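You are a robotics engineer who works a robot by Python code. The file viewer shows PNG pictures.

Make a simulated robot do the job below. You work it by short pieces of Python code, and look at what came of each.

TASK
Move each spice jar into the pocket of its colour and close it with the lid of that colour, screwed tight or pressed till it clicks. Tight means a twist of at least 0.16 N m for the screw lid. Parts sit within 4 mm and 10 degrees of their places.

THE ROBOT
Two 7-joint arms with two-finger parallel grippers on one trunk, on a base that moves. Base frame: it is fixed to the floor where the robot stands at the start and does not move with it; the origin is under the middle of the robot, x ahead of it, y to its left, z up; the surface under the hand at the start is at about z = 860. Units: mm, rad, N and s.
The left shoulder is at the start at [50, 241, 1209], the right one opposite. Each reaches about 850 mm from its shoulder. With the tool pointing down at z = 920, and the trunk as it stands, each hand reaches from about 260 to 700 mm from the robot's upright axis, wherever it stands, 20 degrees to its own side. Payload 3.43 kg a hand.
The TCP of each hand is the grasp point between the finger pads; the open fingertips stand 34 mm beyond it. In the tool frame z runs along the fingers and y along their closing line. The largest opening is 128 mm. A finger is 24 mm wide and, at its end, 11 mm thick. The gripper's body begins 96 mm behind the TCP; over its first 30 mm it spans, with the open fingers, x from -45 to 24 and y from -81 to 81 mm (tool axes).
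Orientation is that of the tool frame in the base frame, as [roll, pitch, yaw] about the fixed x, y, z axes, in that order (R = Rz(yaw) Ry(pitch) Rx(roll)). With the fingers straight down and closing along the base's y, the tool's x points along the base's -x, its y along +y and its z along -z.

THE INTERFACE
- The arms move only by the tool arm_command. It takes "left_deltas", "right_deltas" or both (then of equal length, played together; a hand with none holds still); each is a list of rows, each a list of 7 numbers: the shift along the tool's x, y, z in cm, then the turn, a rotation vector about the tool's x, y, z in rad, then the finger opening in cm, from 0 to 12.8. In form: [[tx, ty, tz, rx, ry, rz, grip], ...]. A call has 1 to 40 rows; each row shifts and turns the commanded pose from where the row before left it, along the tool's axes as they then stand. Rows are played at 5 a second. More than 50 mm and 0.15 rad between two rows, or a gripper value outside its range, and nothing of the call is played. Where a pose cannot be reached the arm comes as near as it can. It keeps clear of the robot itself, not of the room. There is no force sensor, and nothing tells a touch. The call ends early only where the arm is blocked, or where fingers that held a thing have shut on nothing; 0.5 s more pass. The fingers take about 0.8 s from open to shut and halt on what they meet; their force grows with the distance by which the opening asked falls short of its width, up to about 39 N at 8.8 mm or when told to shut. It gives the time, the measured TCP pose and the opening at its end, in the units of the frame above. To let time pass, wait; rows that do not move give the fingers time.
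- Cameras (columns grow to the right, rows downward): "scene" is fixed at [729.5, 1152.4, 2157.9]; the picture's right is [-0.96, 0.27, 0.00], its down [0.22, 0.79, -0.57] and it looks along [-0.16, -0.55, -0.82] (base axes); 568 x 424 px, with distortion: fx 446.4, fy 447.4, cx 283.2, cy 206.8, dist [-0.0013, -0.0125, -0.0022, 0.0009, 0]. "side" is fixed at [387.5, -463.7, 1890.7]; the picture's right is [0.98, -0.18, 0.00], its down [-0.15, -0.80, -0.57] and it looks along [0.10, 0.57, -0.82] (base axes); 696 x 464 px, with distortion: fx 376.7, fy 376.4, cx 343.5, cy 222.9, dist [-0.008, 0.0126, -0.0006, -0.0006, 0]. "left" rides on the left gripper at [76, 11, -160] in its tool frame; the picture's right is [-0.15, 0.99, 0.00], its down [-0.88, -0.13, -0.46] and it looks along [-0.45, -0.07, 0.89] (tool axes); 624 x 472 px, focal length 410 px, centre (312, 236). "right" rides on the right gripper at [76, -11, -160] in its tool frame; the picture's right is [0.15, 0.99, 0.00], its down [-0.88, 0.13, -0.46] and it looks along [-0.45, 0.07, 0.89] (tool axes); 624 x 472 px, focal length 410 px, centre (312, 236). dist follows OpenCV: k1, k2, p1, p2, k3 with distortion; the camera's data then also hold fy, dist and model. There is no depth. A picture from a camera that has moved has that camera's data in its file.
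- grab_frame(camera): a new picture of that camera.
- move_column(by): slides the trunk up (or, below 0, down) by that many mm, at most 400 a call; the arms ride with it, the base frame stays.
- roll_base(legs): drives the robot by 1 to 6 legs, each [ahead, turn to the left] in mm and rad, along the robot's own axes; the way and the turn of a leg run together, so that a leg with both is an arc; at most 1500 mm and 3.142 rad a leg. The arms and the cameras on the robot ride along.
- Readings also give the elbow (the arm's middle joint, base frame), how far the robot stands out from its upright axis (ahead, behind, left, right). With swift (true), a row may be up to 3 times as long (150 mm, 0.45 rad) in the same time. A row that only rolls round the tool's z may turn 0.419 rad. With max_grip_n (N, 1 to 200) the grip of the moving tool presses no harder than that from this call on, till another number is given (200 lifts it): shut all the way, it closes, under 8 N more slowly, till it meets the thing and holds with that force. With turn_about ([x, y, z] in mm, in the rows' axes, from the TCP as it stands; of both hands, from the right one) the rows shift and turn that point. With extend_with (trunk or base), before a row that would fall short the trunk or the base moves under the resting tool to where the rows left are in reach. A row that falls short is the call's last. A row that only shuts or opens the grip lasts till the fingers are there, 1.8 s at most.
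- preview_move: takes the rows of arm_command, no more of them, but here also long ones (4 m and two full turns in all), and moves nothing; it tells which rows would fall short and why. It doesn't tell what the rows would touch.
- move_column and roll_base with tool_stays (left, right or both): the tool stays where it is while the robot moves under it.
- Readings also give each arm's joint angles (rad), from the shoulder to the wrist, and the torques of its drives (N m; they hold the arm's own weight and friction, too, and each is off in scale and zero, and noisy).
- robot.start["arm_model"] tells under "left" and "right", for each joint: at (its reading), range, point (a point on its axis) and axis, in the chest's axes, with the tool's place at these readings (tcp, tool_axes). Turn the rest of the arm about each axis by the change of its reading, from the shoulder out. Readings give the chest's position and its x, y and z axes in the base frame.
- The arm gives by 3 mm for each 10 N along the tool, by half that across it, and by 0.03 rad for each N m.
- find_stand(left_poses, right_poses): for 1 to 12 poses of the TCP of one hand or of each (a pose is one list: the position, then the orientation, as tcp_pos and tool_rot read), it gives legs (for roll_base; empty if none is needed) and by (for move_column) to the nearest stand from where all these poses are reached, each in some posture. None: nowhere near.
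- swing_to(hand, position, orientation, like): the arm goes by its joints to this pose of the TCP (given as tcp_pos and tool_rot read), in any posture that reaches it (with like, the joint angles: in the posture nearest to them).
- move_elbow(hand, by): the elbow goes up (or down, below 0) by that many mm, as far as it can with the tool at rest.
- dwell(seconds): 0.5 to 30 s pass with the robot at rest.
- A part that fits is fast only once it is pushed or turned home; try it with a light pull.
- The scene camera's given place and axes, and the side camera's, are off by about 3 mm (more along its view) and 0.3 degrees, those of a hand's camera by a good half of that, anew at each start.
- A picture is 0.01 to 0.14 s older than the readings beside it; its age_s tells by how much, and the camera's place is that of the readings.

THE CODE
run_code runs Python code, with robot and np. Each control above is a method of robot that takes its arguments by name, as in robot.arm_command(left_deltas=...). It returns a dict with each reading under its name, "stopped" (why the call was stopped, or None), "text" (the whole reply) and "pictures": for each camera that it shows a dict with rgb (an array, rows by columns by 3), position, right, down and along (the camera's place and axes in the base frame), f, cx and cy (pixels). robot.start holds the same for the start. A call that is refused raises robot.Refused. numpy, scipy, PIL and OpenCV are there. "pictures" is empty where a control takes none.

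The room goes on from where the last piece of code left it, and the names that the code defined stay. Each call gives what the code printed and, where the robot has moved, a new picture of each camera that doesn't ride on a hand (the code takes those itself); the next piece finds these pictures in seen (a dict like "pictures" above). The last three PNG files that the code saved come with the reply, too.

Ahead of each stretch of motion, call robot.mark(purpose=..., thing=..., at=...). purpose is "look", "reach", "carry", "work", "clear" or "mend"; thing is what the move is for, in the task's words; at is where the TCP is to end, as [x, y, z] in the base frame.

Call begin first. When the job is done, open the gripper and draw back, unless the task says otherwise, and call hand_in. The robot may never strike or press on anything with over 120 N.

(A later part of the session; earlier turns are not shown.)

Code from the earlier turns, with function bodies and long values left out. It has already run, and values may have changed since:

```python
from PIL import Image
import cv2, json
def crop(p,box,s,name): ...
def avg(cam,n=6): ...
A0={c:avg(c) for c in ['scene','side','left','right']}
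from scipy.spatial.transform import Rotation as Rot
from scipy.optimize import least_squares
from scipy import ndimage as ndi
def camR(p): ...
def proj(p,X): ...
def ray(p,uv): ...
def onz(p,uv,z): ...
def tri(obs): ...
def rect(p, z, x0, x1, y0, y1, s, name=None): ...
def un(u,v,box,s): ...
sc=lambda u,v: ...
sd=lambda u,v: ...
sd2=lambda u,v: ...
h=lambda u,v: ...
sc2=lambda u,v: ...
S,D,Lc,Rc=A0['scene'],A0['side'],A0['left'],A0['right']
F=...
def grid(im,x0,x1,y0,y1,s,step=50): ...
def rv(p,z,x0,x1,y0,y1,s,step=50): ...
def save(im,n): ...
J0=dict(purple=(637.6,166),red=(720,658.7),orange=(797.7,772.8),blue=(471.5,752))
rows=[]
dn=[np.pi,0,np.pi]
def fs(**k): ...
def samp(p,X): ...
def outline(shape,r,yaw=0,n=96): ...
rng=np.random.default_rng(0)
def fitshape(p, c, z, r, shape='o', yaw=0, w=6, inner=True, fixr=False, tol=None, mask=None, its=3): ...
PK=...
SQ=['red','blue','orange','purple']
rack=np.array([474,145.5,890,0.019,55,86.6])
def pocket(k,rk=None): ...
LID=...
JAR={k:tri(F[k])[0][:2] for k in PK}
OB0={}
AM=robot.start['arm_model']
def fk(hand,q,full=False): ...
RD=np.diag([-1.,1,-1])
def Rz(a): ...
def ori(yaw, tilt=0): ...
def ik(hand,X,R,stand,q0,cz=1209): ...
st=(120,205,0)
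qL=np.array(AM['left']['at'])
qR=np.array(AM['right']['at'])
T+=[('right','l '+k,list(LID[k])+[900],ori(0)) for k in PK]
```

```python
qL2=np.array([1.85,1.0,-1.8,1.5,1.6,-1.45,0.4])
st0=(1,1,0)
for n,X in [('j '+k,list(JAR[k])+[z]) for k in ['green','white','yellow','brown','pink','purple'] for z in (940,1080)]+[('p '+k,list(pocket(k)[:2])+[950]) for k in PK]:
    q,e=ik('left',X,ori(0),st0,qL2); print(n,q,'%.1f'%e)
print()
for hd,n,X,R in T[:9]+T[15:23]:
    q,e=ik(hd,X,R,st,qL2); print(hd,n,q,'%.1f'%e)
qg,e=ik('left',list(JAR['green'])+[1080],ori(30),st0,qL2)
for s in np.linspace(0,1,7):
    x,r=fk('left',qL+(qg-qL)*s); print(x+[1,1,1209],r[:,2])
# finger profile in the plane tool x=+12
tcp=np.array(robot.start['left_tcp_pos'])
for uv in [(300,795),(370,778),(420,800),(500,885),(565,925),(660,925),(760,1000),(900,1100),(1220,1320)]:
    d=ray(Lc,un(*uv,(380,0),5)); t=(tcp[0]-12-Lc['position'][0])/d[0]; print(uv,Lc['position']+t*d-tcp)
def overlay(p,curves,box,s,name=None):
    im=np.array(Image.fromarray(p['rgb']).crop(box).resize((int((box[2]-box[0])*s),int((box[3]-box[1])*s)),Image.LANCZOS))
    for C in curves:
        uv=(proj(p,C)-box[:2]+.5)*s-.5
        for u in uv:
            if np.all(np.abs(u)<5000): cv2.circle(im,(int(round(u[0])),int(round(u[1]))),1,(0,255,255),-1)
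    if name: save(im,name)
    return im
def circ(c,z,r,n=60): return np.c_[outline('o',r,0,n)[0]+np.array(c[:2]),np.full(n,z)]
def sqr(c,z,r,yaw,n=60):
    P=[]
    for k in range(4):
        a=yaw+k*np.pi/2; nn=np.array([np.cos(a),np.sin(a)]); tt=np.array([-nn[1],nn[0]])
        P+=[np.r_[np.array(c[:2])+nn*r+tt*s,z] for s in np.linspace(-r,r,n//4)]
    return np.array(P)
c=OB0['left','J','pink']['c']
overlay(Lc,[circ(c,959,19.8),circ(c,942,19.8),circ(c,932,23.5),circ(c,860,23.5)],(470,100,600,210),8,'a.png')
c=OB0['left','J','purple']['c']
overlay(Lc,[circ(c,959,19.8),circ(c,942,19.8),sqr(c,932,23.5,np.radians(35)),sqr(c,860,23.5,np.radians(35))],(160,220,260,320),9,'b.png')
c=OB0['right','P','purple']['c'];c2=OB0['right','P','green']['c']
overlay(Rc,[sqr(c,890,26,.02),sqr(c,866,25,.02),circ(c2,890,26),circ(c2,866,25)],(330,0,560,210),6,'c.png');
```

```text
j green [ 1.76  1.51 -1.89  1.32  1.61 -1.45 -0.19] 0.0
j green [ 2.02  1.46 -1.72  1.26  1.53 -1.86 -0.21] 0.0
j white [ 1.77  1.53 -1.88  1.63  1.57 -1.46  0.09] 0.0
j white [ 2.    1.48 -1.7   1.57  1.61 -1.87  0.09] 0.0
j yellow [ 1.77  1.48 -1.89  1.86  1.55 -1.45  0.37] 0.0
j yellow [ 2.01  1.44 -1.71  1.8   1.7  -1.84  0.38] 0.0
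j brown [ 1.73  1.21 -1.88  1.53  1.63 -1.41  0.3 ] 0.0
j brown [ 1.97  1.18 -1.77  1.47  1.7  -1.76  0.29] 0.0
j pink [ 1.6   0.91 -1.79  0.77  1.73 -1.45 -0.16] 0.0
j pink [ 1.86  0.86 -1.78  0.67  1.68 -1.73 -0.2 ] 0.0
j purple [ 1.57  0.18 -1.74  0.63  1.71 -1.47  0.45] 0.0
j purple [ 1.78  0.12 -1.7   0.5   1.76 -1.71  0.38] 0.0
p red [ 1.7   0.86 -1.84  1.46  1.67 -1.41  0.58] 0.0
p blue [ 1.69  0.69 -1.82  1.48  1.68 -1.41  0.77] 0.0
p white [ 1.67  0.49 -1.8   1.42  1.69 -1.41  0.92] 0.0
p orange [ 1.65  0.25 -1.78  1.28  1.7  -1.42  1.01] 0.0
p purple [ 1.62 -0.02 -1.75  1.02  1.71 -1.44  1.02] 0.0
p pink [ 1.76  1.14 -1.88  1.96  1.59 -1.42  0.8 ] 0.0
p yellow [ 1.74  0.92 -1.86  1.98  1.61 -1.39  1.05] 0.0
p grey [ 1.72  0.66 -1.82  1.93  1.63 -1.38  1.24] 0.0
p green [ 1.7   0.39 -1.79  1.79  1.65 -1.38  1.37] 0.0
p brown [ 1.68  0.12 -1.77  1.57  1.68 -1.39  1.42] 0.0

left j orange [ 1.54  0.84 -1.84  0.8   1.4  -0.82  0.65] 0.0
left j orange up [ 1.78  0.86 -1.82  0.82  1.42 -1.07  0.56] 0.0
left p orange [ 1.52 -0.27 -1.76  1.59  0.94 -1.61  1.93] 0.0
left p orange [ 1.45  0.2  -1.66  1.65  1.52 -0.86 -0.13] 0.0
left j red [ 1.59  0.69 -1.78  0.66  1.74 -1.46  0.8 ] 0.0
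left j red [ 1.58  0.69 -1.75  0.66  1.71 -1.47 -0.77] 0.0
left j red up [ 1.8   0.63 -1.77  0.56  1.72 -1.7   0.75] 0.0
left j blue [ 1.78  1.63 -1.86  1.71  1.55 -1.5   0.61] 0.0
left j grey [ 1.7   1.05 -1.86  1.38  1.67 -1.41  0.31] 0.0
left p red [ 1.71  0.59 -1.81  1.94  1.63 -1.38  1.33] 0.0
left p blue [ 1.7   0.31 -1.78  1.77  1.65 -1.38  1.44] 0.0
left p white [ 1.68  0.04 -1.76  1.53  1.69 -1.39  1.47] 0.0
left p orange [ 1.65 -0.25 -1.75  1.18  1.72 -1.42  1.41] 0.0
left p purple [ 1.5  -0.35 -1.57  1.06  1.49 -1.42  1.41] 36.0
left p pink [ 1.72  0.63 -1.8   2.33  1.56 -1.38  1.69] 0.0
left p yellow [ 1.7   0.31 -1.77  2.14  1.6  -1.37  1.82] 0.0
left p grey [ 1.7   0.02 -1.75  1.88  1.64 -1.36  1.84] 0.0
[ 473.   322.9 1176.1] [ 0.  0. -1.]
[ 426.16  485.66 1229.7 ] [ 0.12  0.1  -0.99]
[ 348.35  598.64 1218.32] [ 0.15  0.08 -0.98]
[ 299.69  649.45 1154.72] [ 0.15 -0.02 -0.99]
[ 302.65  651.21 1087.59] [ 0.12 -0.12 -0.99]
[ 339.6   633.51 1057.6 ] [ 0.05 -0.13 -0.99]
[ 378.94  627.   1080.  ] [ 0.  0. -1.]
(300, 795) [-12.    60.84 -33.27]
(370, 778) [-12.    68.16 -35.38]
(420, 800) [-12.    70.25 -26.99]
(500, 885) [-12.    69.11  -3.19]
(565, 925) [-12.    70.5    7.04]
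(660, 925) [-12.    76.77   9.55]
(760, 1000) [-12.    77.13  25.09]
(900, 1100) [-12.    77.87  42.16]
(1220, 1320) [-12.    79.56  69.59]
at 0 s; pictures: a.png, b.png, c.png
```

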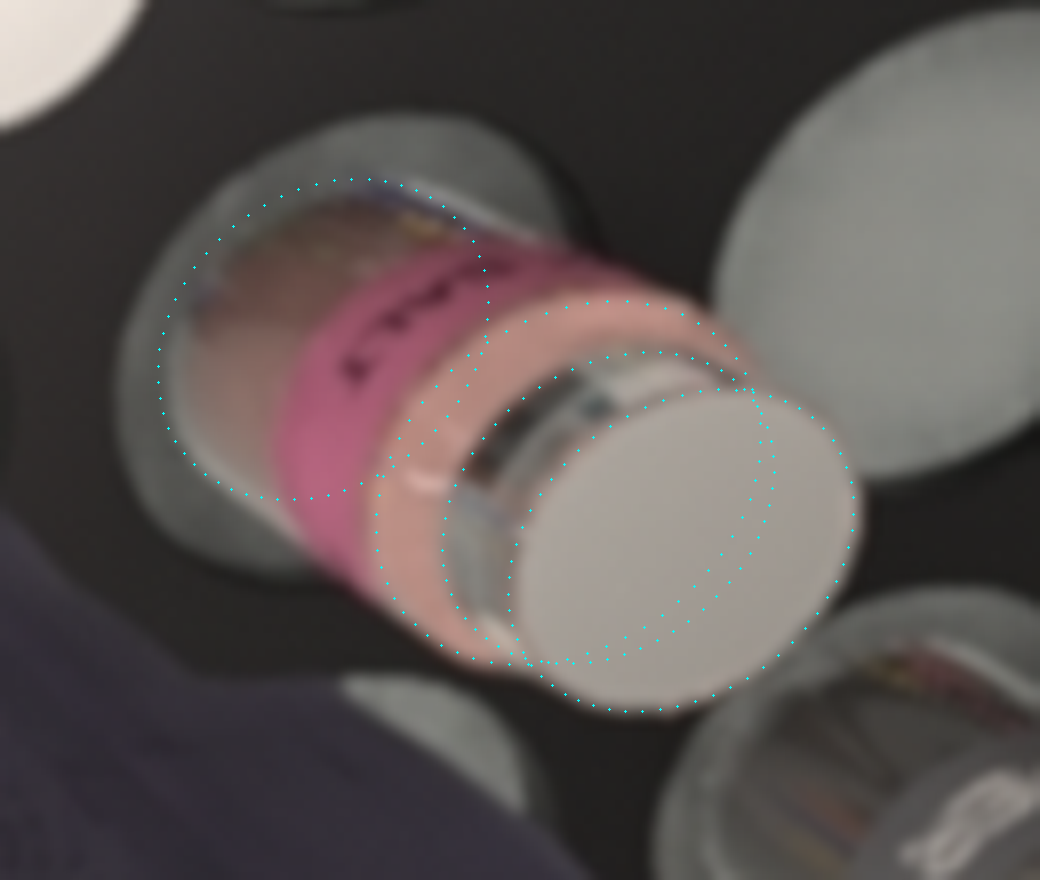

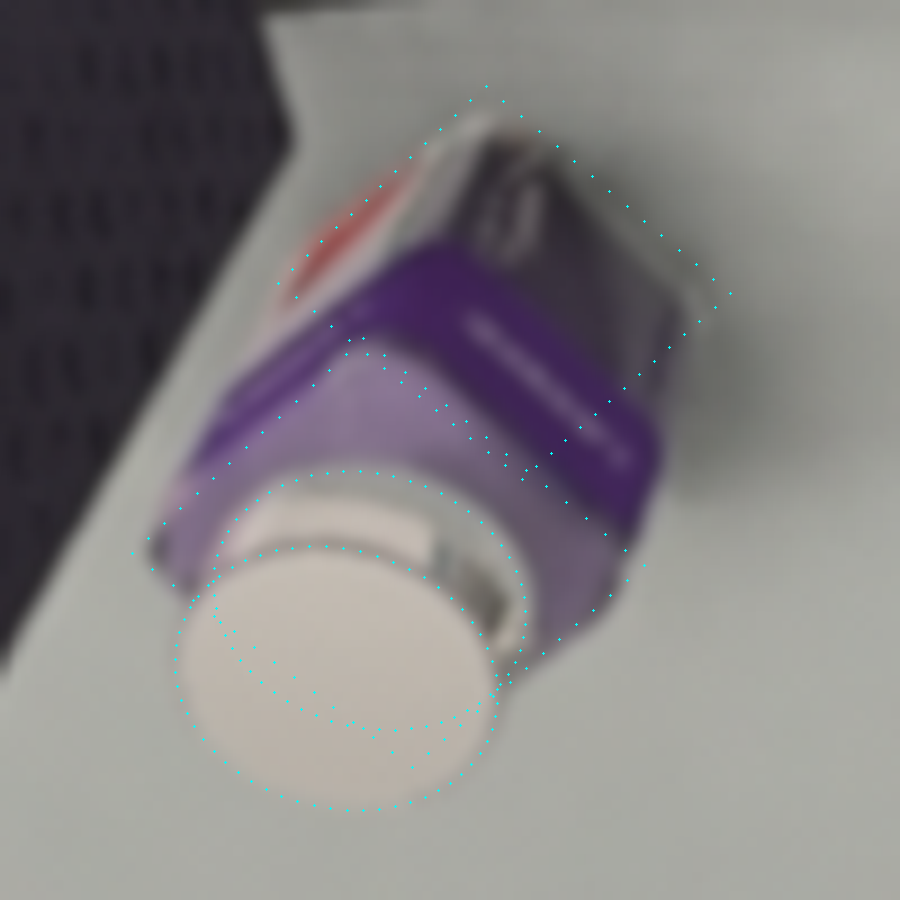

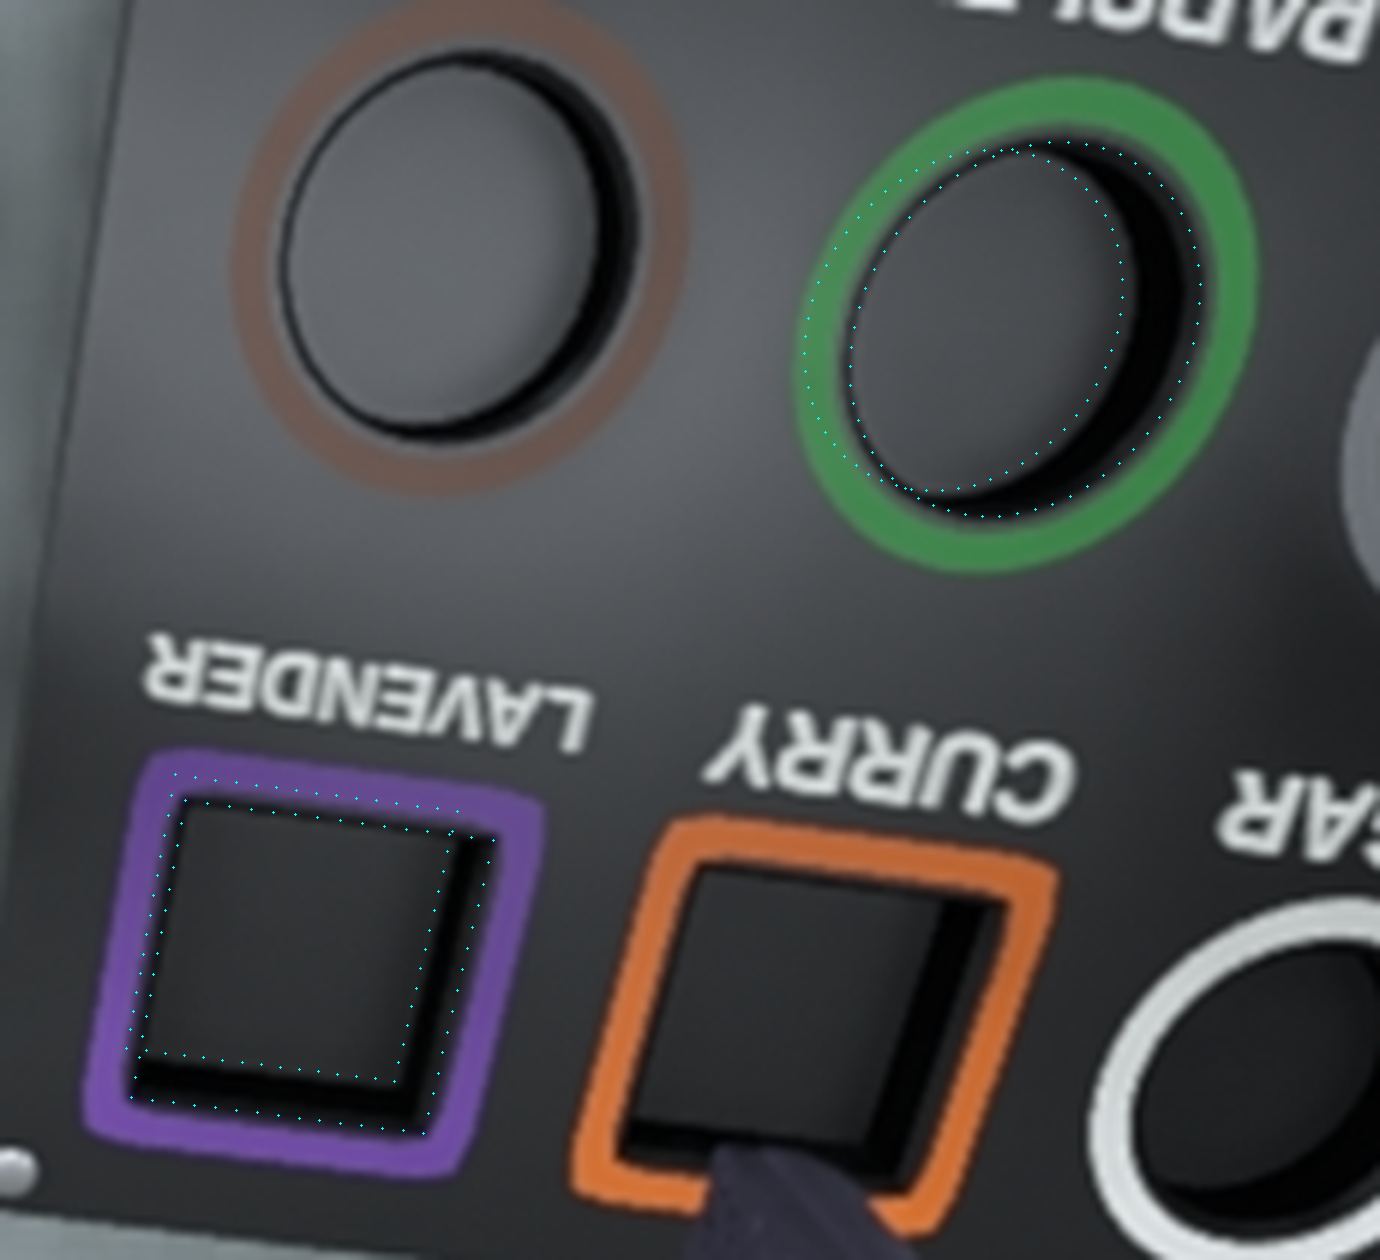

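```python
def rpy(R): return Rot.from_matrix(R).as_euler('xyz').tolist()
def pose(r,hand): return np.array(r[hand+'_tcp_pos'],float),Rot.from_euler('xyz',r[hand+'_tool_rot']).as_matrix()
last=robot.start
VIEWS=[]
for hd in ('left','right'):
    A0[hd]['tcp'],A0[hd]['R']=pose(last,hd);A0[hd]['hand']=hd;VIEWS.append(A0[hd])
def look(hd,n=4):
    p=avg(hd,n);p['tcp'],p['R']=pose(last,hd);p['hand']=hd;p['q']=np.array(last[hd+'_joint angles']);p['w']=last[hd+'_gripper_width'];p['read']={k:v for k,v in last.items() if k!='pictures'};VIEWS.append(p);return p
X=[379,627,1055];R=ori(20)
qg,e=ik('left',X,R,st0,qL2);print(qg,e)
robot.mark(purpose='reach',thing='green spice jar',at=[379,627,940])
last=robot.swing_to(hand='left',position=X,orientation=rpy(R),like=qg.tolist())
print(last['text'])
p=look('left');crop(p,(0,0,624,472),2,'a.png')
for v in VIEWS: print(v['hand'],v['R'].T@(v['position']-v['tcp']),(camR(v)@v['R']).round(4).tolist())
```

```text
[ 1.97  1.48 -1.74  1.29  1.54 -1.8   0.15] 0.0028811578692766273
time: 5.3
left_tcp_pos: [378.5, 627.1, 1055.0]
left_tool_rot: [-3.136, 0.0, -2.79]
left_gripper_width: 128.0
left_joint angles: [1.81, 1.478, -1.566, 1.274, 1.525, -1.81, 0.141]
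left_joint torques: [10.06, -4.79, 7.59, 0.76, 0.02, 0.01, -0.01]
left_elbow: [96.2, 547.7, 1219.8]
right_tcp_pos: [497.6, -105.7, 1138.3]
right_tool_rot: [3.139, 0.0, -3.141]
right_gripper_width: 128.0
right_joint angles: [1.976, 0.398, -1.653, 1.382, -1.216, 1.714, -2.145]
right_joint torques: [14.03, -1.32, 4.88, -1.8, -0.09, -0.02, 0.25]
right_elbow: [320.3, -343.5, 1323.4]
trunk travel left (down, up): [-380.0, 21.0]
robot x, y, heading: [4.6, 0.9, 0.0]
stands out: [544.0, 280.0, 708.0, 407.0]
chest position: [0.8, 0.1, 1208.9]
chest axes: [[1.0, 0.0, 0.0001], [0.0, 1.0, 0.0], [-0.0001, 0.0, 1.0]]
left [  77.37    8.58 -160.44] [[-0.148, 0.989, 0.002], [-0.8808, -0.1309, -0.4551], [-0.4498, -0.0691, 0.8904]]
right [  77.61   -9.36 -159.41] [[0.1453, 0.9894, 0.0004], [-0.8801, 0.1294, -0.4569], [-0.4521, 0.066, 0.8895]]
left [  77.06   10.02 -158.66] [[-0.1475, 0.9891, -0.0], [-0.8805, -0.1313, -0.4555], [-0.4505, -0.0672, 0.8902]]
at 5 s; pictures: scene, side, a.png
```

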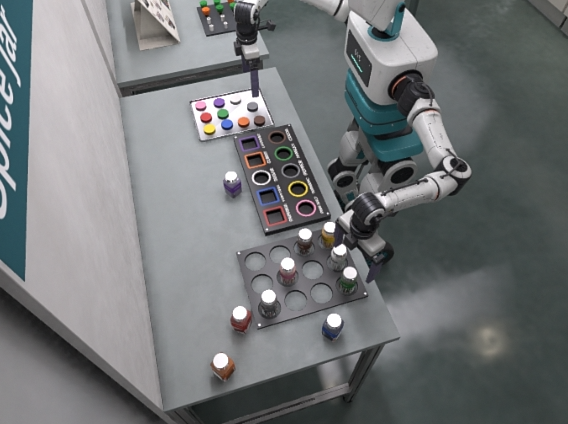

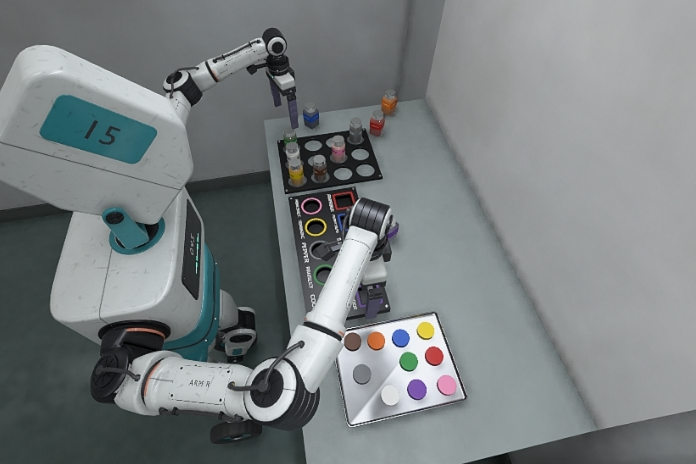

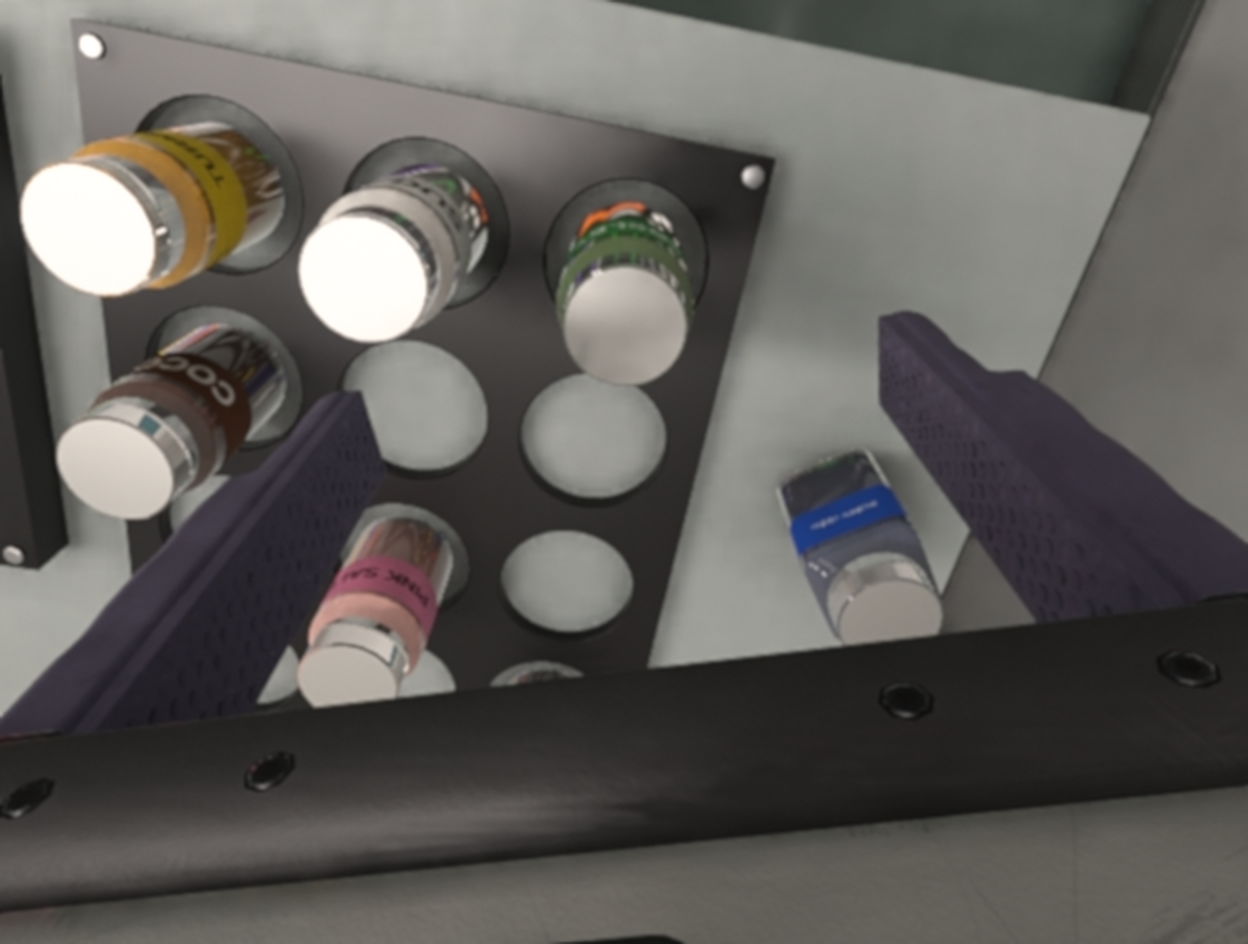

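```python
def show(f): return None if f is None else '%s z %.1f r %.2f frac %.2f rms %.2f'%(f['c'],f['z'],f['r'],f['frac'],f['rms'])
for k in ['green','white','yellow','brown','pink','blue']:
    f=fitshape(p,JAR[k],959,20,w=4); print(k,JAR[k],show(f))
    if ('left','J',k) in OB0: print('   ',tri([(p,f['uv']),(Lc,OB0['left','J',k]['uv'])]))
from scipy.spatial.transform import Slerp
CMD={'left':[np.array(X,float),R,128.],'right':[np.array([497.6,-105.7,1138.2]),ori(0),128.]}
def path(hand,pts,R1=None,g1=None,v=42,vend=10,acc=11,blend=45,rspan=(0,1),gspan=(0,1),v0=10):
    # smooth path through corner points; rspan/gspan: share of the length over which turn/grip change
    X0,R0,g0=CMD[hand]; R1=R0 if R1 is None else R1; g1=g0 if g1 is None else g1
    P=[np.array(X0,float)]+[np.array(q,float) for q in pts]
    bl=blend if np.ndim(blend) else [blend]*len(P)
    Dn=[P[0]]
    for i in range(1,len(P)-1):
        a,b=P[i-1]-P[i],P[i+1]-P[i];la,lb=np.linalg.norm(a),np.linalg.norm(b)
        da=min(bl[i-1],la*(1 if i==1 else .5));db=min(bl[i-1],lb*(1 if i==len(P)-2 else .5))
        A,B=P[i]+a/la*da,P[i]+b/lb*db
        Dn+=[(1-t)**2*A+2*t*(1-t)*P[i]+t*t*B for t in np.linspace(0,1,15)]
    Dn=np.array(Dn+[P[-1]]);Sx=np.r_[0,np.cumsum(np.linalg.norm(np.diff(Dn,axis=0),axis=1))];L=Sx[-1]
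    rv=Rot.from_matrix(R0.T@R1).as_rotvec();ang=np.linalg.norm(rv)
    def sm(s,sp):
        u=np.clip((s/L-sp[0])/(sp[1]-sp[0]),0,1);return .5*u+.5*u*u*(3-2*u)
    s=np.linspace(0,L,800);ds=s[1]
    vm=np.minimum(v,.135/np.maximum(1e-9,np.gradient(sm(s,rspan),ds)*ang))
    vm[0]=min(vm[0],v0*.6);vm[-1]=min(vm[-1],vend*.5)
    for i in range(1,800): vm[i]=min(vm[i],np.sqrt(vm[i-1]**2+2*acc*ds))
    for i in range(798,-1,-1): vm[i]=min(vm[i],np.sqrt(vm[i+1]**2+2*acc*.7*ds))
    tt=np.r_[0,np.cumsum(ds/(.5*(vm[1:]+vm[:-1])))];n=int(np.ceil(tt[-1]))
    ss=np.interp(np.linspace(0,tt[-1],n+1)[1:],tt,s)
    return [[np.array([np.interp(u,Sx,Dn[:,k]) for k in range(3)]),R0@Rot.from_rotvec(rv*sm(u,rspan)).as_matrix(),g0+(g1-g0)*sm(u,gspan)] for u in ss]
def torows(hand,W):
    X0,R0,_=CMD[hand];rows=[]
    for X,R,g in W:
        rows.append([float(x) for x in np.r_[R0.T@(X-X0)/10,Rot.from_matrix(R0.T@R).as_rotvec(),g/10]]);X0,R0=X,R
    return rows
def state(hand):
    X,R=pose(last,hand)
    print(hand,'t',last['time'],'tcp',X,'err',X-CMD[hand][0],'rot err(mrad)',1000*Rot.from_matrix(R@CMD[hand][1].T).as_rotvec(),'w',last[hand+'_gripper_width'],'\n   q',np.array(last[hand+'_joint angles']),'tau',np.array(last[hand+'_joint torques']),'chest',last['chest position'])
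def play(hand,W,quiet=False,**kw):
    global last
    for i in range(0,len(W),40):
        w=W[i:i+40]
        last=robot.arm_command(**{hand+'_deltas':torows(hand,w)},**kw);CMD[hand]=list(w[-1])
        if last['stopped']:
            print(last['text']);raise RuntimeError('stopped: %s'%last['stopped'])
    if not quiet: state(hand)
def prev(hand,W): print(robot.preview_move(**{hand+'_deltas':torows(hand,W)})['text'])
def grip(hand,g,W=None):
    b=W[-1] if W else CMD[hand]; return (W or [])+[[b[0],b[1],g]]
W=path('left',[[379,627,940]],g1=68,gspan=(0,.3));print(np.array(torows('left',W)))
prev('left',W+[[np.array([379,627,1070.]),ori(20),68],[np.array([420,57,1070.]),ori(-10),68],[np.array([420,57,950.]),ori(-10),68],[np.array([421,-29,950.]),ori(-10),68]])
# room for the fingers round each lid
def lidroom(k,yaw,present,op=60):
    a=np.radians(yaw);u=np.array([-np.sin(a),np.cos(a)]);t=np.array([np.cos(a),np.sin(a)]);c=np.array(LID[k],float)
    pts=np.array([c+sg*u*d+t*w for sg in(-1,1) for d in np.linspace(op/2,op/2+11,4) for w in np.linspace(-12,12,7)])
    m=[np.linalg.norm(pts-LID[o],axis=1).min()-23.5 for o in present if o!=k]
    return min(m+[(-117-pts[:,1]).min(),(pts[:,1]+342).min(),(707-pts[:,0]).min(),(pts[:,0]-414).min()])
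for k in LID: print(k,[(y,int(lidroom(k,y,LID))) for y in range(-90,90,15)])
```

```text
green [378.94 627.  ] [379.78 625.34] z 959.0 r 19.56 frac 0.81 rms 0.13
white [381.27 543.46] [381.49 542.16] z 959.0 r 19.68 frac 0.92 rms 0.12
yellow [382.99 458.89] [383.26 459.43] z 959.0 r 19.60 frac 0.99 rms 0.12
brown [465.14 457.44] [466.22 461.24] z 959.0 r 19.53 frac 0.96 rms 0.18
    (array([467.76, 458.76, 955.01]), array([-0.31, -1.3 ,  0.9 ,  1.41]))
pink [546.91 542.47] [547.3  545.64] z 959.0 r 19.56 frac 0.44 rms 0.17
    (array([550.37, 544.19, 954.69]), array([-0.35, -1.07,  0.75,  1.07]))
blue [471.5  751.86] [472.74 748.73] z 959.0 r 19.38 frac 0.34 rms 0.14
[[ 0.    0.    0.93  0.    0.    0.   11.46]
 [ 0.    0.    1.74  0.    0.    0.    7.87]
 [ 0.    0.    2.54  0.    0.    0.    6.8 ]
 [ 0.    0.    2.43  0.    0.    0.    6.8 ]
 [ 0.    0.    1.86  0.    0.    0.    6.8 ]
 [ 0.    0.    1.29  0.    0.    0.    6.8 ]
 [ 0.    0.    0.72  0.    0.    0.    6.8 ]]
every row is in reach
yellow [(-90, -1), (-75, -2), (-60, -1), (-45, 1), (-30, -2), (-15, -3), (0, -2), (15, -3), (30, -2), (45, 1), (60, -1), (75, -2)]
red [(-90, -2), (-75, -3), (-60, -2), (-45, 1), (-30, 7), (-15, 3), (0, 5), (15, 3), (30, 6), (45, 1), (60, -2), (75, -3)]
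pink [(-90, -11), (-75, -12), (-60, -11), (-45, -7), (-30, 0), (-15, -1), (0, 0), (15, -1), (30, 0), (45, -7), (60, -11), (75, -12)]
blue [(-90, 3), (-75, 2), (-60, 6), (-45, 8), (-30, 3), (-15, -1), (0, 0), (15, -1), (30, 0), (45, 7), (60, 3), (75, 2)]
green [(-90, 5), (-75, 3), (-60, 6), (-45, 12), (-30, 3), (-15, -1), (0, 0), (15, -1), (30, 0), (45, 7), (60, 7), (75, 3)]
purple [(-90, 6), (-75, 4), (-60, 7), (-45, 6), (-30, 2), (-15, 1), (0, 3), (15, 1), (30, 2), (45, 6), (60, 7), (75, 4)]
orange [(-90, 0), (-75, 0), (-60, 6), (-45, 3), (-30, 0), (-15, -1), (0, 0), (15, -1), (30, 0), (45, 3), (60, 0), (75, 0)]
white [(-90, 6), (-75, 4), (-60, 7), (-45, 6), (-30, 2), (-15, 1), (0, 3), (15, 1), (30, 2), (45, 6), (60, 7), (75, 4)]
brown [(-90, 0), (-75, 0), (-60, 1), (-45, -5), (-30, -9), (-15, -10), (0, -9), (15, -10), (30, -9), (45, -5), (60, 0), (75, 0)]
grey [(-90, 14), (-75, 12), (-60, 13), (-45, 17), (-30, 24), (-15, 22), (0, 23), (15, 21), (30, 19), (45, 17), (60, 13), (75, 12)]
at 5 s; pictures: scene, side
```

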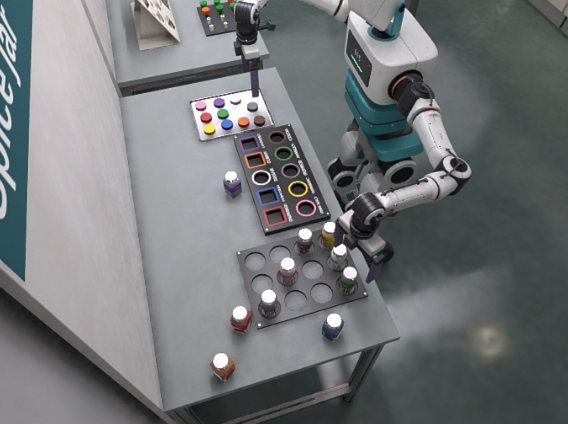

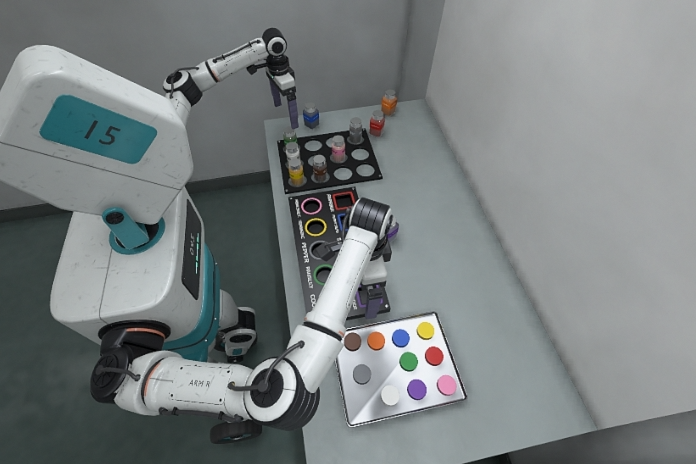

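```python
robot.mark(purpose='reach',thing='green spice jar',at=[380.5,626,938])
W=path('left',[[380.5,626,938]],g1=68,gspan=(0,.3))
play('left',grip('left',0,W),max_grip_n=25)
p=look('left');crop(p,(0,0,624,472),2,'a.png')
print(p['R'].T@(p['position']-p['tcp']))
for z in (955,957,959): print(show(fitshape(p,[380.5,626],z,20,w=4)))
```

```text
left t 8.8 tcp [380.6 626.6 938.7] err [0.1 0.6 0.7] rot err(mrad) [-1.24  1.67  3.53] w 46.8 
   q [ 1.56  1.5  -1.67  1.3   1.6  -1.46  0.15] tau [10.44 -0.25  7.75 -0.58  0.04 -0.01 -0.13] chest [0.9, 0.1, 1209.0]
[  77.36   10.89 -157.95]
[380.03 624.9 ] z 955.0 r 20.39 frac 0.59 rms 0.12
[378.96 624.71] z 957.0 r 20.12 frac 0.64 rms 0.13
[377.17 624.54] z 959.0 r 20.37 frac 0.65 rms 0.15
at 9 s; pictures: scene, side, a.png
```

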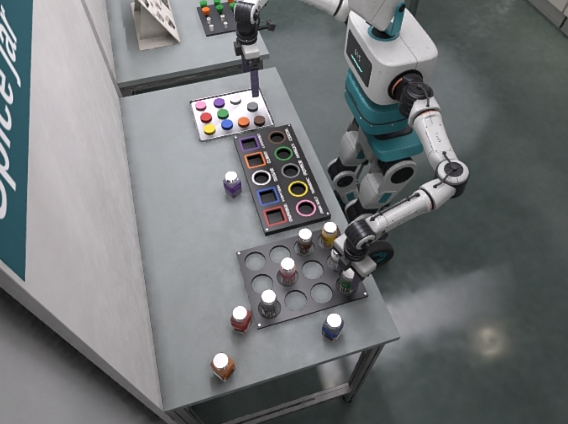

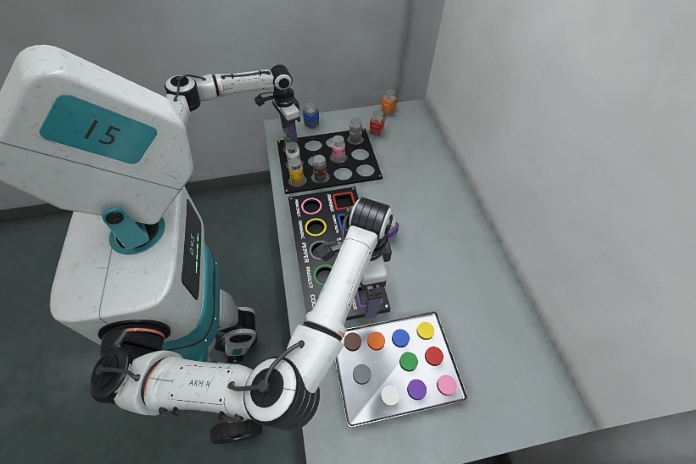

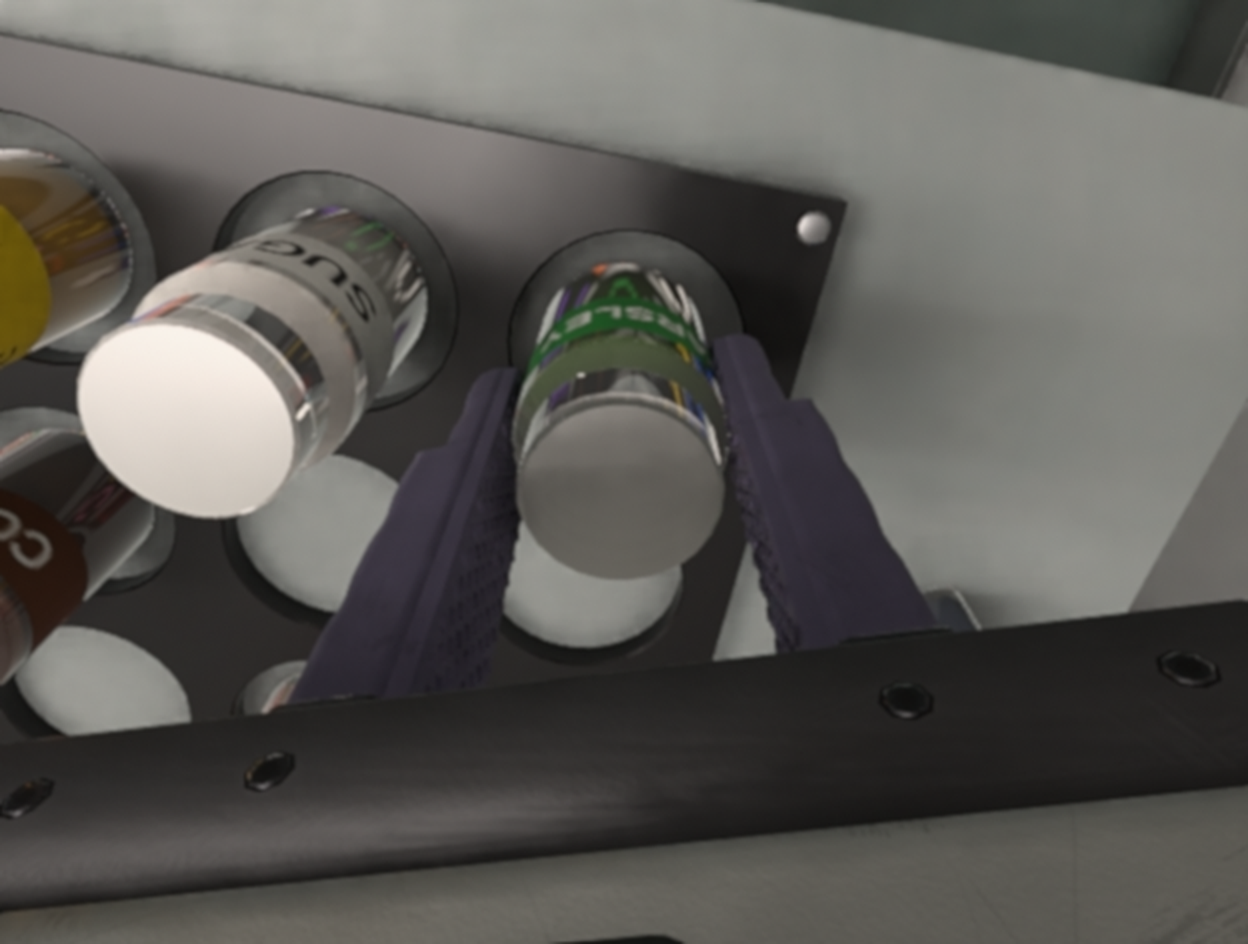

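```python
robot.mark(purpose='reach',thing='green lid',at=[598,-228,965])
play('right',path('right',[[598,-228,1060],[598,-228,965]],R1=ori(-45),g1=62,blend=70,rspan=(0,.85)))
robot.mark(purpose='carry',thing='green spice jar',at=[421,57,946])
play('left',path('left',[[380.5,626,1075],[421,57,1075],[421,57,985]],R1=ori(-10),blend=[30,70],rspan=(.2,.85)))
pl=look('left');crop(pl,(0,0,624,472),2,'a.png')
pr=look('right');crop(pr,(0,0,624,472),2,'b.png')
for v in (pl,pr): print(v['R'].T@(v['position']-v['tcp']))
```

```text
right t 11.5 tcp [ 598.  -227.1  963.7] err [ 0.   0.9 -1.3] rot err(mrad) [ 1.13 -2.54  1.81] w 63.2 
   q [ 1.68  0.48 -1.84  1.05 -1.37  1.43 -1.81] tau [16.07 -0.58  4.67 -0.51 -0.07 -0.04  0.34] chest [-0.1, -0.3, 1209.7]
time: 13.0
left_tcp_pos: [381.8, 607.1, 1069.5]
left_tool_rot: [-3.141, -0.001, -2.789]
left_gripper_width: 30.7
left_joint angles: [1.742, 1.47, -1.447, 1.337, 1.518, -1.861, 0.211]
left_joint torques: [10.19, -3.87, 7.31, 0.44, 0.0, -0.17, -0.13]
left_elbow: [99.7, 549.8, 1220.2]
right_tcp_pos: [597.7, -227.0, 963.9]
right_tool_rot: [3.138, 0.0, 2.36]
right_gripper_width: 63.2
right_joint angles: [1.684, 0.478, -1.84, 1.054, -1.374, 1.431, -1.81]
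right_joint torques: [15.91, -0.95, 4.59, -0.72, -0.01, -0.02, 0.26]
right_elbow: [332.4, -368.1, 1236.3]
left joints allow a turn about the tool's z of: [3.142, -2.793]
trunk travel left (down, up): [-381.0, 20.0]
robot x, y, heading: [4.6, 0.9, 0.0]
stands out: [660.0, 280.0, 677.0, 435.0]
chest position: [-0.1, -0.1, 1209.7]
chest axes: [[1.0, 0.0, 0.0], [0.0, 1.0, -0.0002], [0.0, 0.0002, 1.0]]
stopped in row 5 (left hand): the held thing left the tool; the commanded pose is now the measured one
Traceback (most recent call last):
  File "code12", line 5, in <module>
    play('left',path('left',[[380.5,626,1075],[421,57,1075],[421,57,985]],R1=ori(-10),blend=[30,70],rspan=(.2,.85)))
    ~~~~^^^^^^^^^^^^^^^^^^^^^^^^^^^^^^^^^^^^^^^^^^^^^^^^^^^^^^^^^^^^^^^^^^^^^^^^^^^^^^^^^^^^^^^^^^^^^^^^^^^^^^^^^^^^
  File "code10", line 45, in play
    print(last['text']);raise RuntimeError('stopped: %s'%last['stopped'])
                        ^^^^^^^^^^^^^^^^^^^^^^^^^^^^^^^^^^^^^^^^^^^^^^^^^
RuntimeError: stopped: stopped in row 5 (left hand): the held thing left the tool; the commanded pose is now the measured one
at 13 s; pictures: scene, side
```

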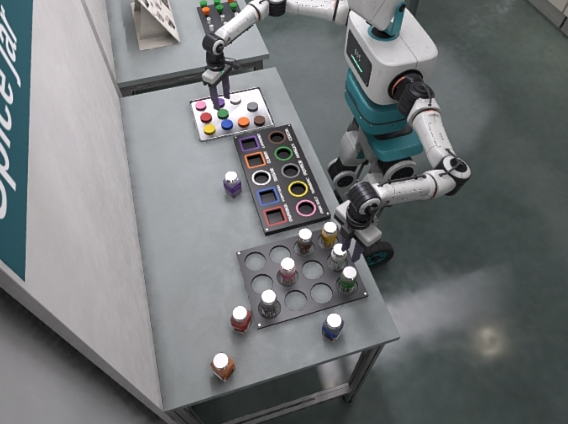

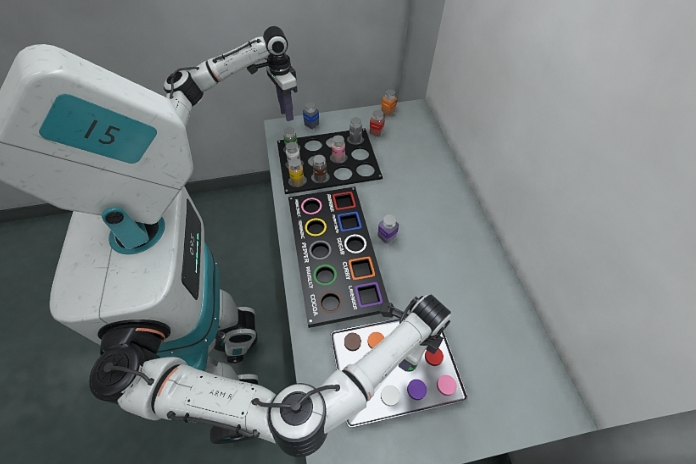

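```python
CMD['left']=[*pose(last,'left'),last['left_gripper_width']]
pl=look('left');crop(pl,(0,0,624,472),2,'a.png')
pr=look('right');crop(pr,(0,0,624,472),2,'b.png')
for v in (pl,pr): print(v['R'].T@(v['position']-v['tcp']))
S1=avg('scene',2);D1=avg('side',2)
for k in ['green','white']:
    print(k,show(fitshape(S1,JAR[k]-[4,0],959,20,w=4)),show(OB0['scene','J',k]))
    print(show(fitshape(pl,JAR[k],957,20,w=4)))
print(VIEWS[3]['read']['text'])
save(np.hstack([overlay(q,[],(270,100,340,190),8) for q in (D,D1)]),'c.png')
```

```text
[  77.11   10.85 -159.03]
[  75.99  -11.3  -159.54]
green [374.33 624.77] z 959.0 r 19.86 frac 0.97 rms 0.44 [373.79 626.68] z 959.0 r 20.02 frac 0.96 rms 0.32
[380.66 623.77] z 957.0 r 19.75 frac 0.77 rms 0.11
white [375.91 542.48] z 959.0 r 20.32 frac 0.75 rms 0.51 [375.83 542.74] z 959.0 r 20.14 frac 0.98 rms 0.52
[381.92 541.52] z 957.0 r 19.91 frac 0.92 rms 0.13
time: 8.8
left_tcp_pos: [380.6, 626.6, 938.7]
left_tool_rot: [-3.141, -0.002, -2.789]
left_gripper_width: 46.8
left_joint angles: [1.559, 1.497, -1.674, 1.302, 1.6, -1.463, 0.154]
left_joint torques: [10.44, -0.25, 7.75, -0.58, 0.04, -0.01, -0.13]
left_elbow: [93.9, 548.5, 1206.9]
right_tcp_pos: [497.7, -105.7, 1138.1]
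right_tool_rot: [3.141, 0.0, -3.141]
right_gripper_width: 128.0
right_joint angles: [1.976, 0.398, -1.653, 1.384, -1.218, 1.714, -2.145]
right_joint torques: [13.8, -0.75, 4.79, -1.28, -0.06, 0.02, 0.23]
right_elbow: [320.3, -343.5, 1323.4]
left joints allow a turn about the tool's z of: [3.142, -2.793]
trunk travel left (down, up): [-380.0, 21.0]
robot x, y, heading: [4.6, 0.9, 0.0]
stands out: [544.0, 280.0, 696.0, 407.0]
chest position: [0.9, 0.1, 1209.0]
chest axes: [[1.0, 0.0, 0.0], [0.0, 1.0, 0.0], [0.0, 0.0, 1.0]]
at 14 s; pictures: a.png, b.png, c.png
```

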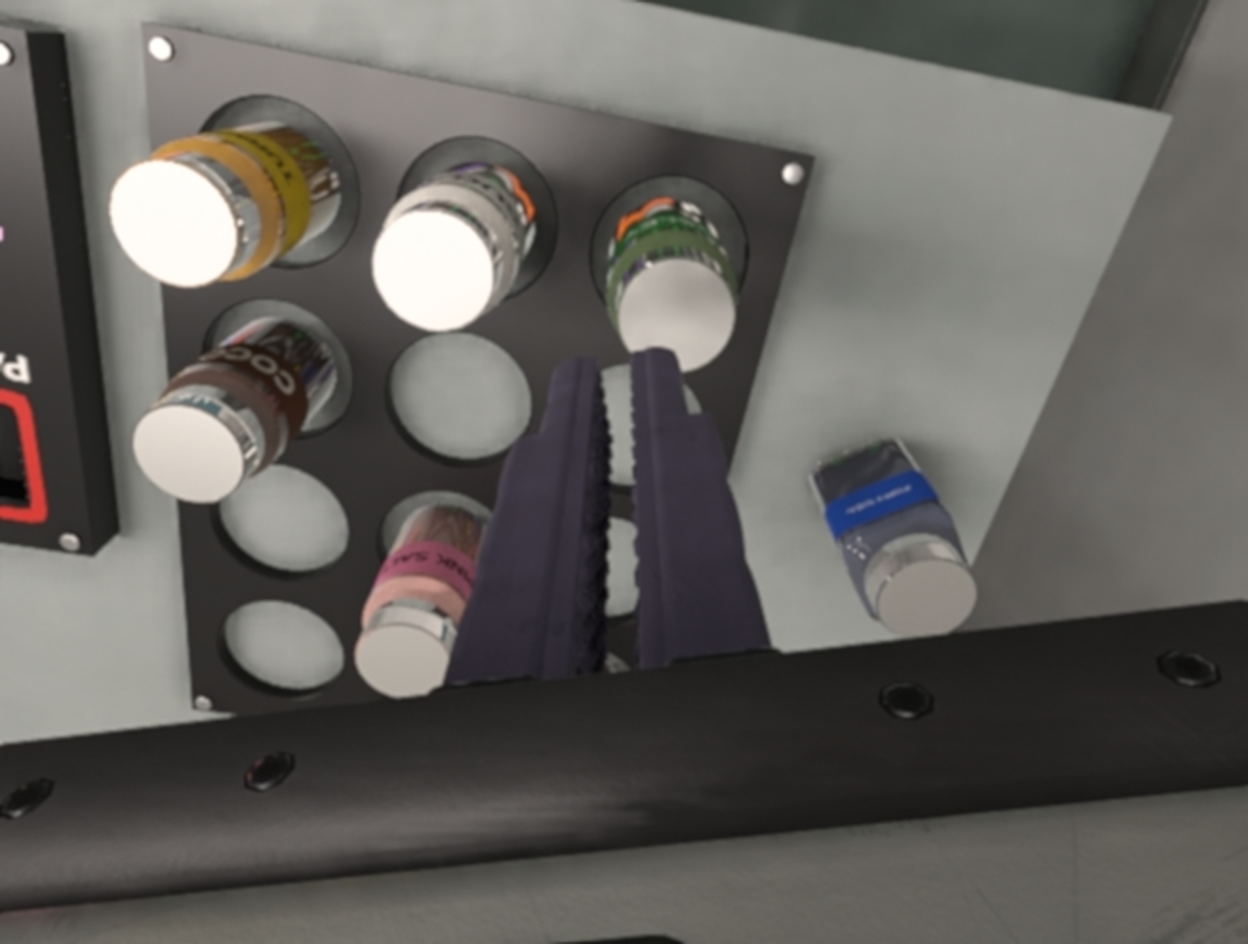

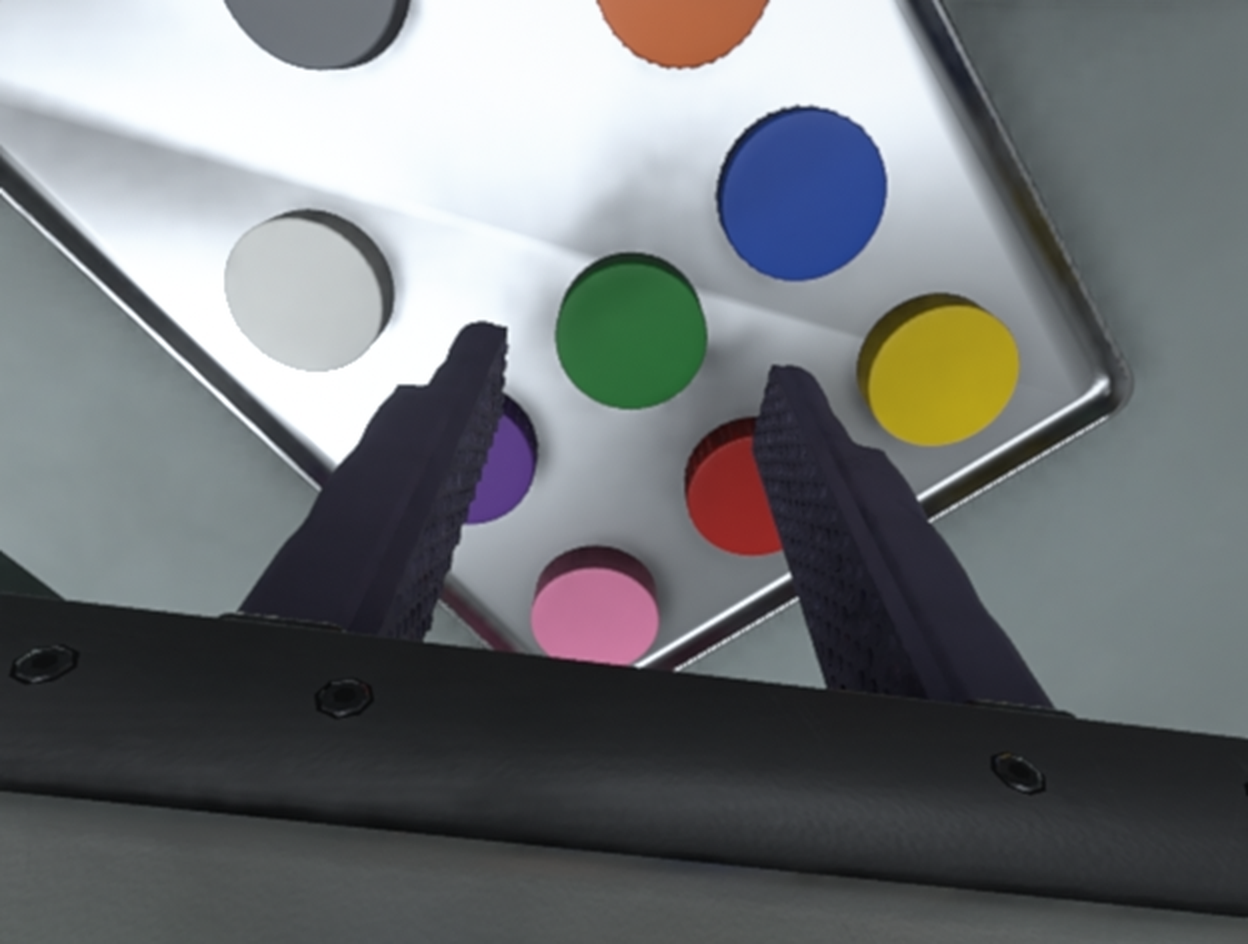

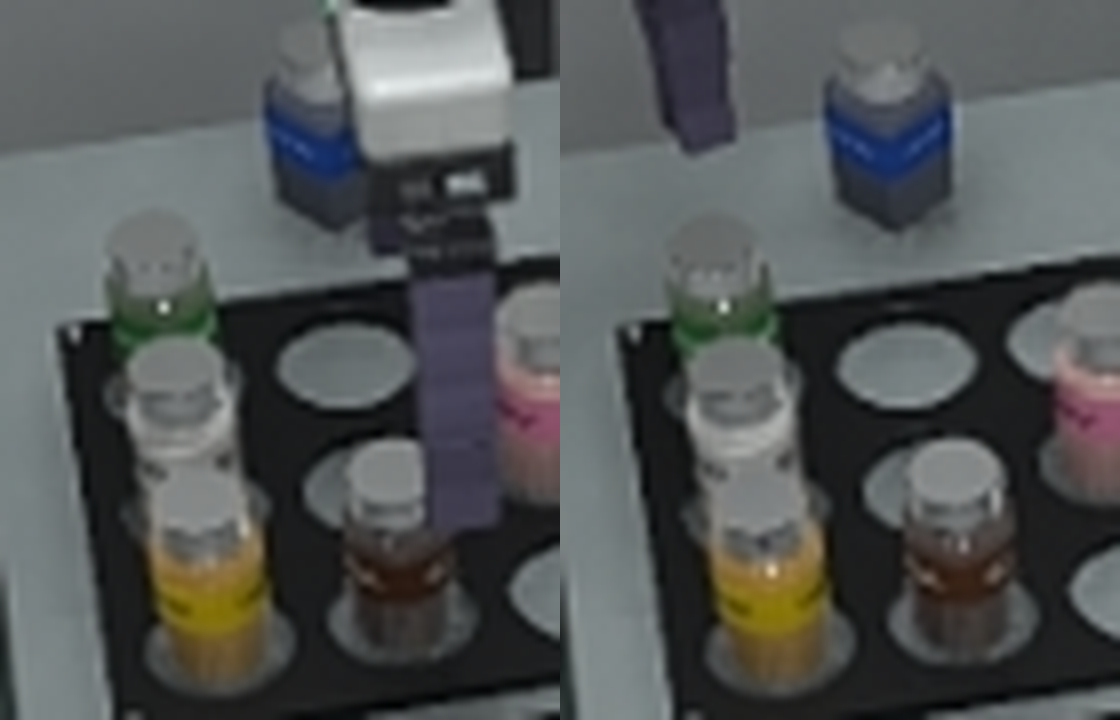

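```python
robot.mark(purpose='mend',thing='green spice jar',at=[381,624.5,938])
CMD['left'][2]=68
W=path('left',[[381,624.5,1025],[381,624.5,938]],R1=ori(20),v=18,acc=5,blend=25)
print(len(W),[round(w[0][2]) for w in W])
play('left',grip('left',0,W),max_grip_n=200)
print(last['text'])
p=look('left');crop(p,(0,0,624,472),2,'a.png')
```

```text
10 [1062, 1050, 1034, 1017, 1000, 983, 967, 954, 944, 938]
left t 17.4 tcp [382.1 624.1 937.5] err [ 1.1 -0.4 -0.5] rot err(mrad) [-3.12  0.99  0.53] w 46.5 
   q [ 1.46  1.5  -1.57  1.31  1.59 -1.47  0.16] tau [10.27  2.22  7.83 -0.26  0.02 -0.01 -0.04] chest [-0.1, -0.3, 1209.7]
time: 17.4
left_tcp_pos: [382.1, 624.1, 937.5]
left_tool_rot: [-3.139, -0.002, -2.792]
left_gripper_width: 46.5
left_joint angles: [1.463, 1.497, -1.571, 1.307, 1.593, -1.466, 0.157]
left_joint torques: [10.27, 2.22, 7.83, -0.26, 0.02, -0.01, -0.04]
left_elbow: [92.1, 546.2, 1207.5]
right_tcp_pos: [597.7, -227.2, 964.0]
right_tool_rot: [3.138, 0.0, 2.36]
right_gripper_width: 63.2
right_joint angles: [1.684, 0.478, -1.84, 1.054, -1.374, 1.431, -1.81]
right_joint torques: [15.94, -1.26, 4.53, -0.77, -0.05, -0.01, 0.21]
right_elbow: [332.4, -368.1, 1236.3]
left joints allow a turn about the tool's z of: [3.142, -2.793]
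trunk travel left (down, up): [-381.0, 20.0]
robot x, y, heading: [4.6, 0.9, 0.0]
stands out: [660.0, 280.0, 694.0, 436.0]
chest position: [-0.1, -0.3, 1209.7]
chest axes: [[1.0, 0.0, 0.0], [0.0, 1.0, 0.0], [0.0, 0.0, 1.0]]
at 17 s; pictures: scene, side, a.png
```

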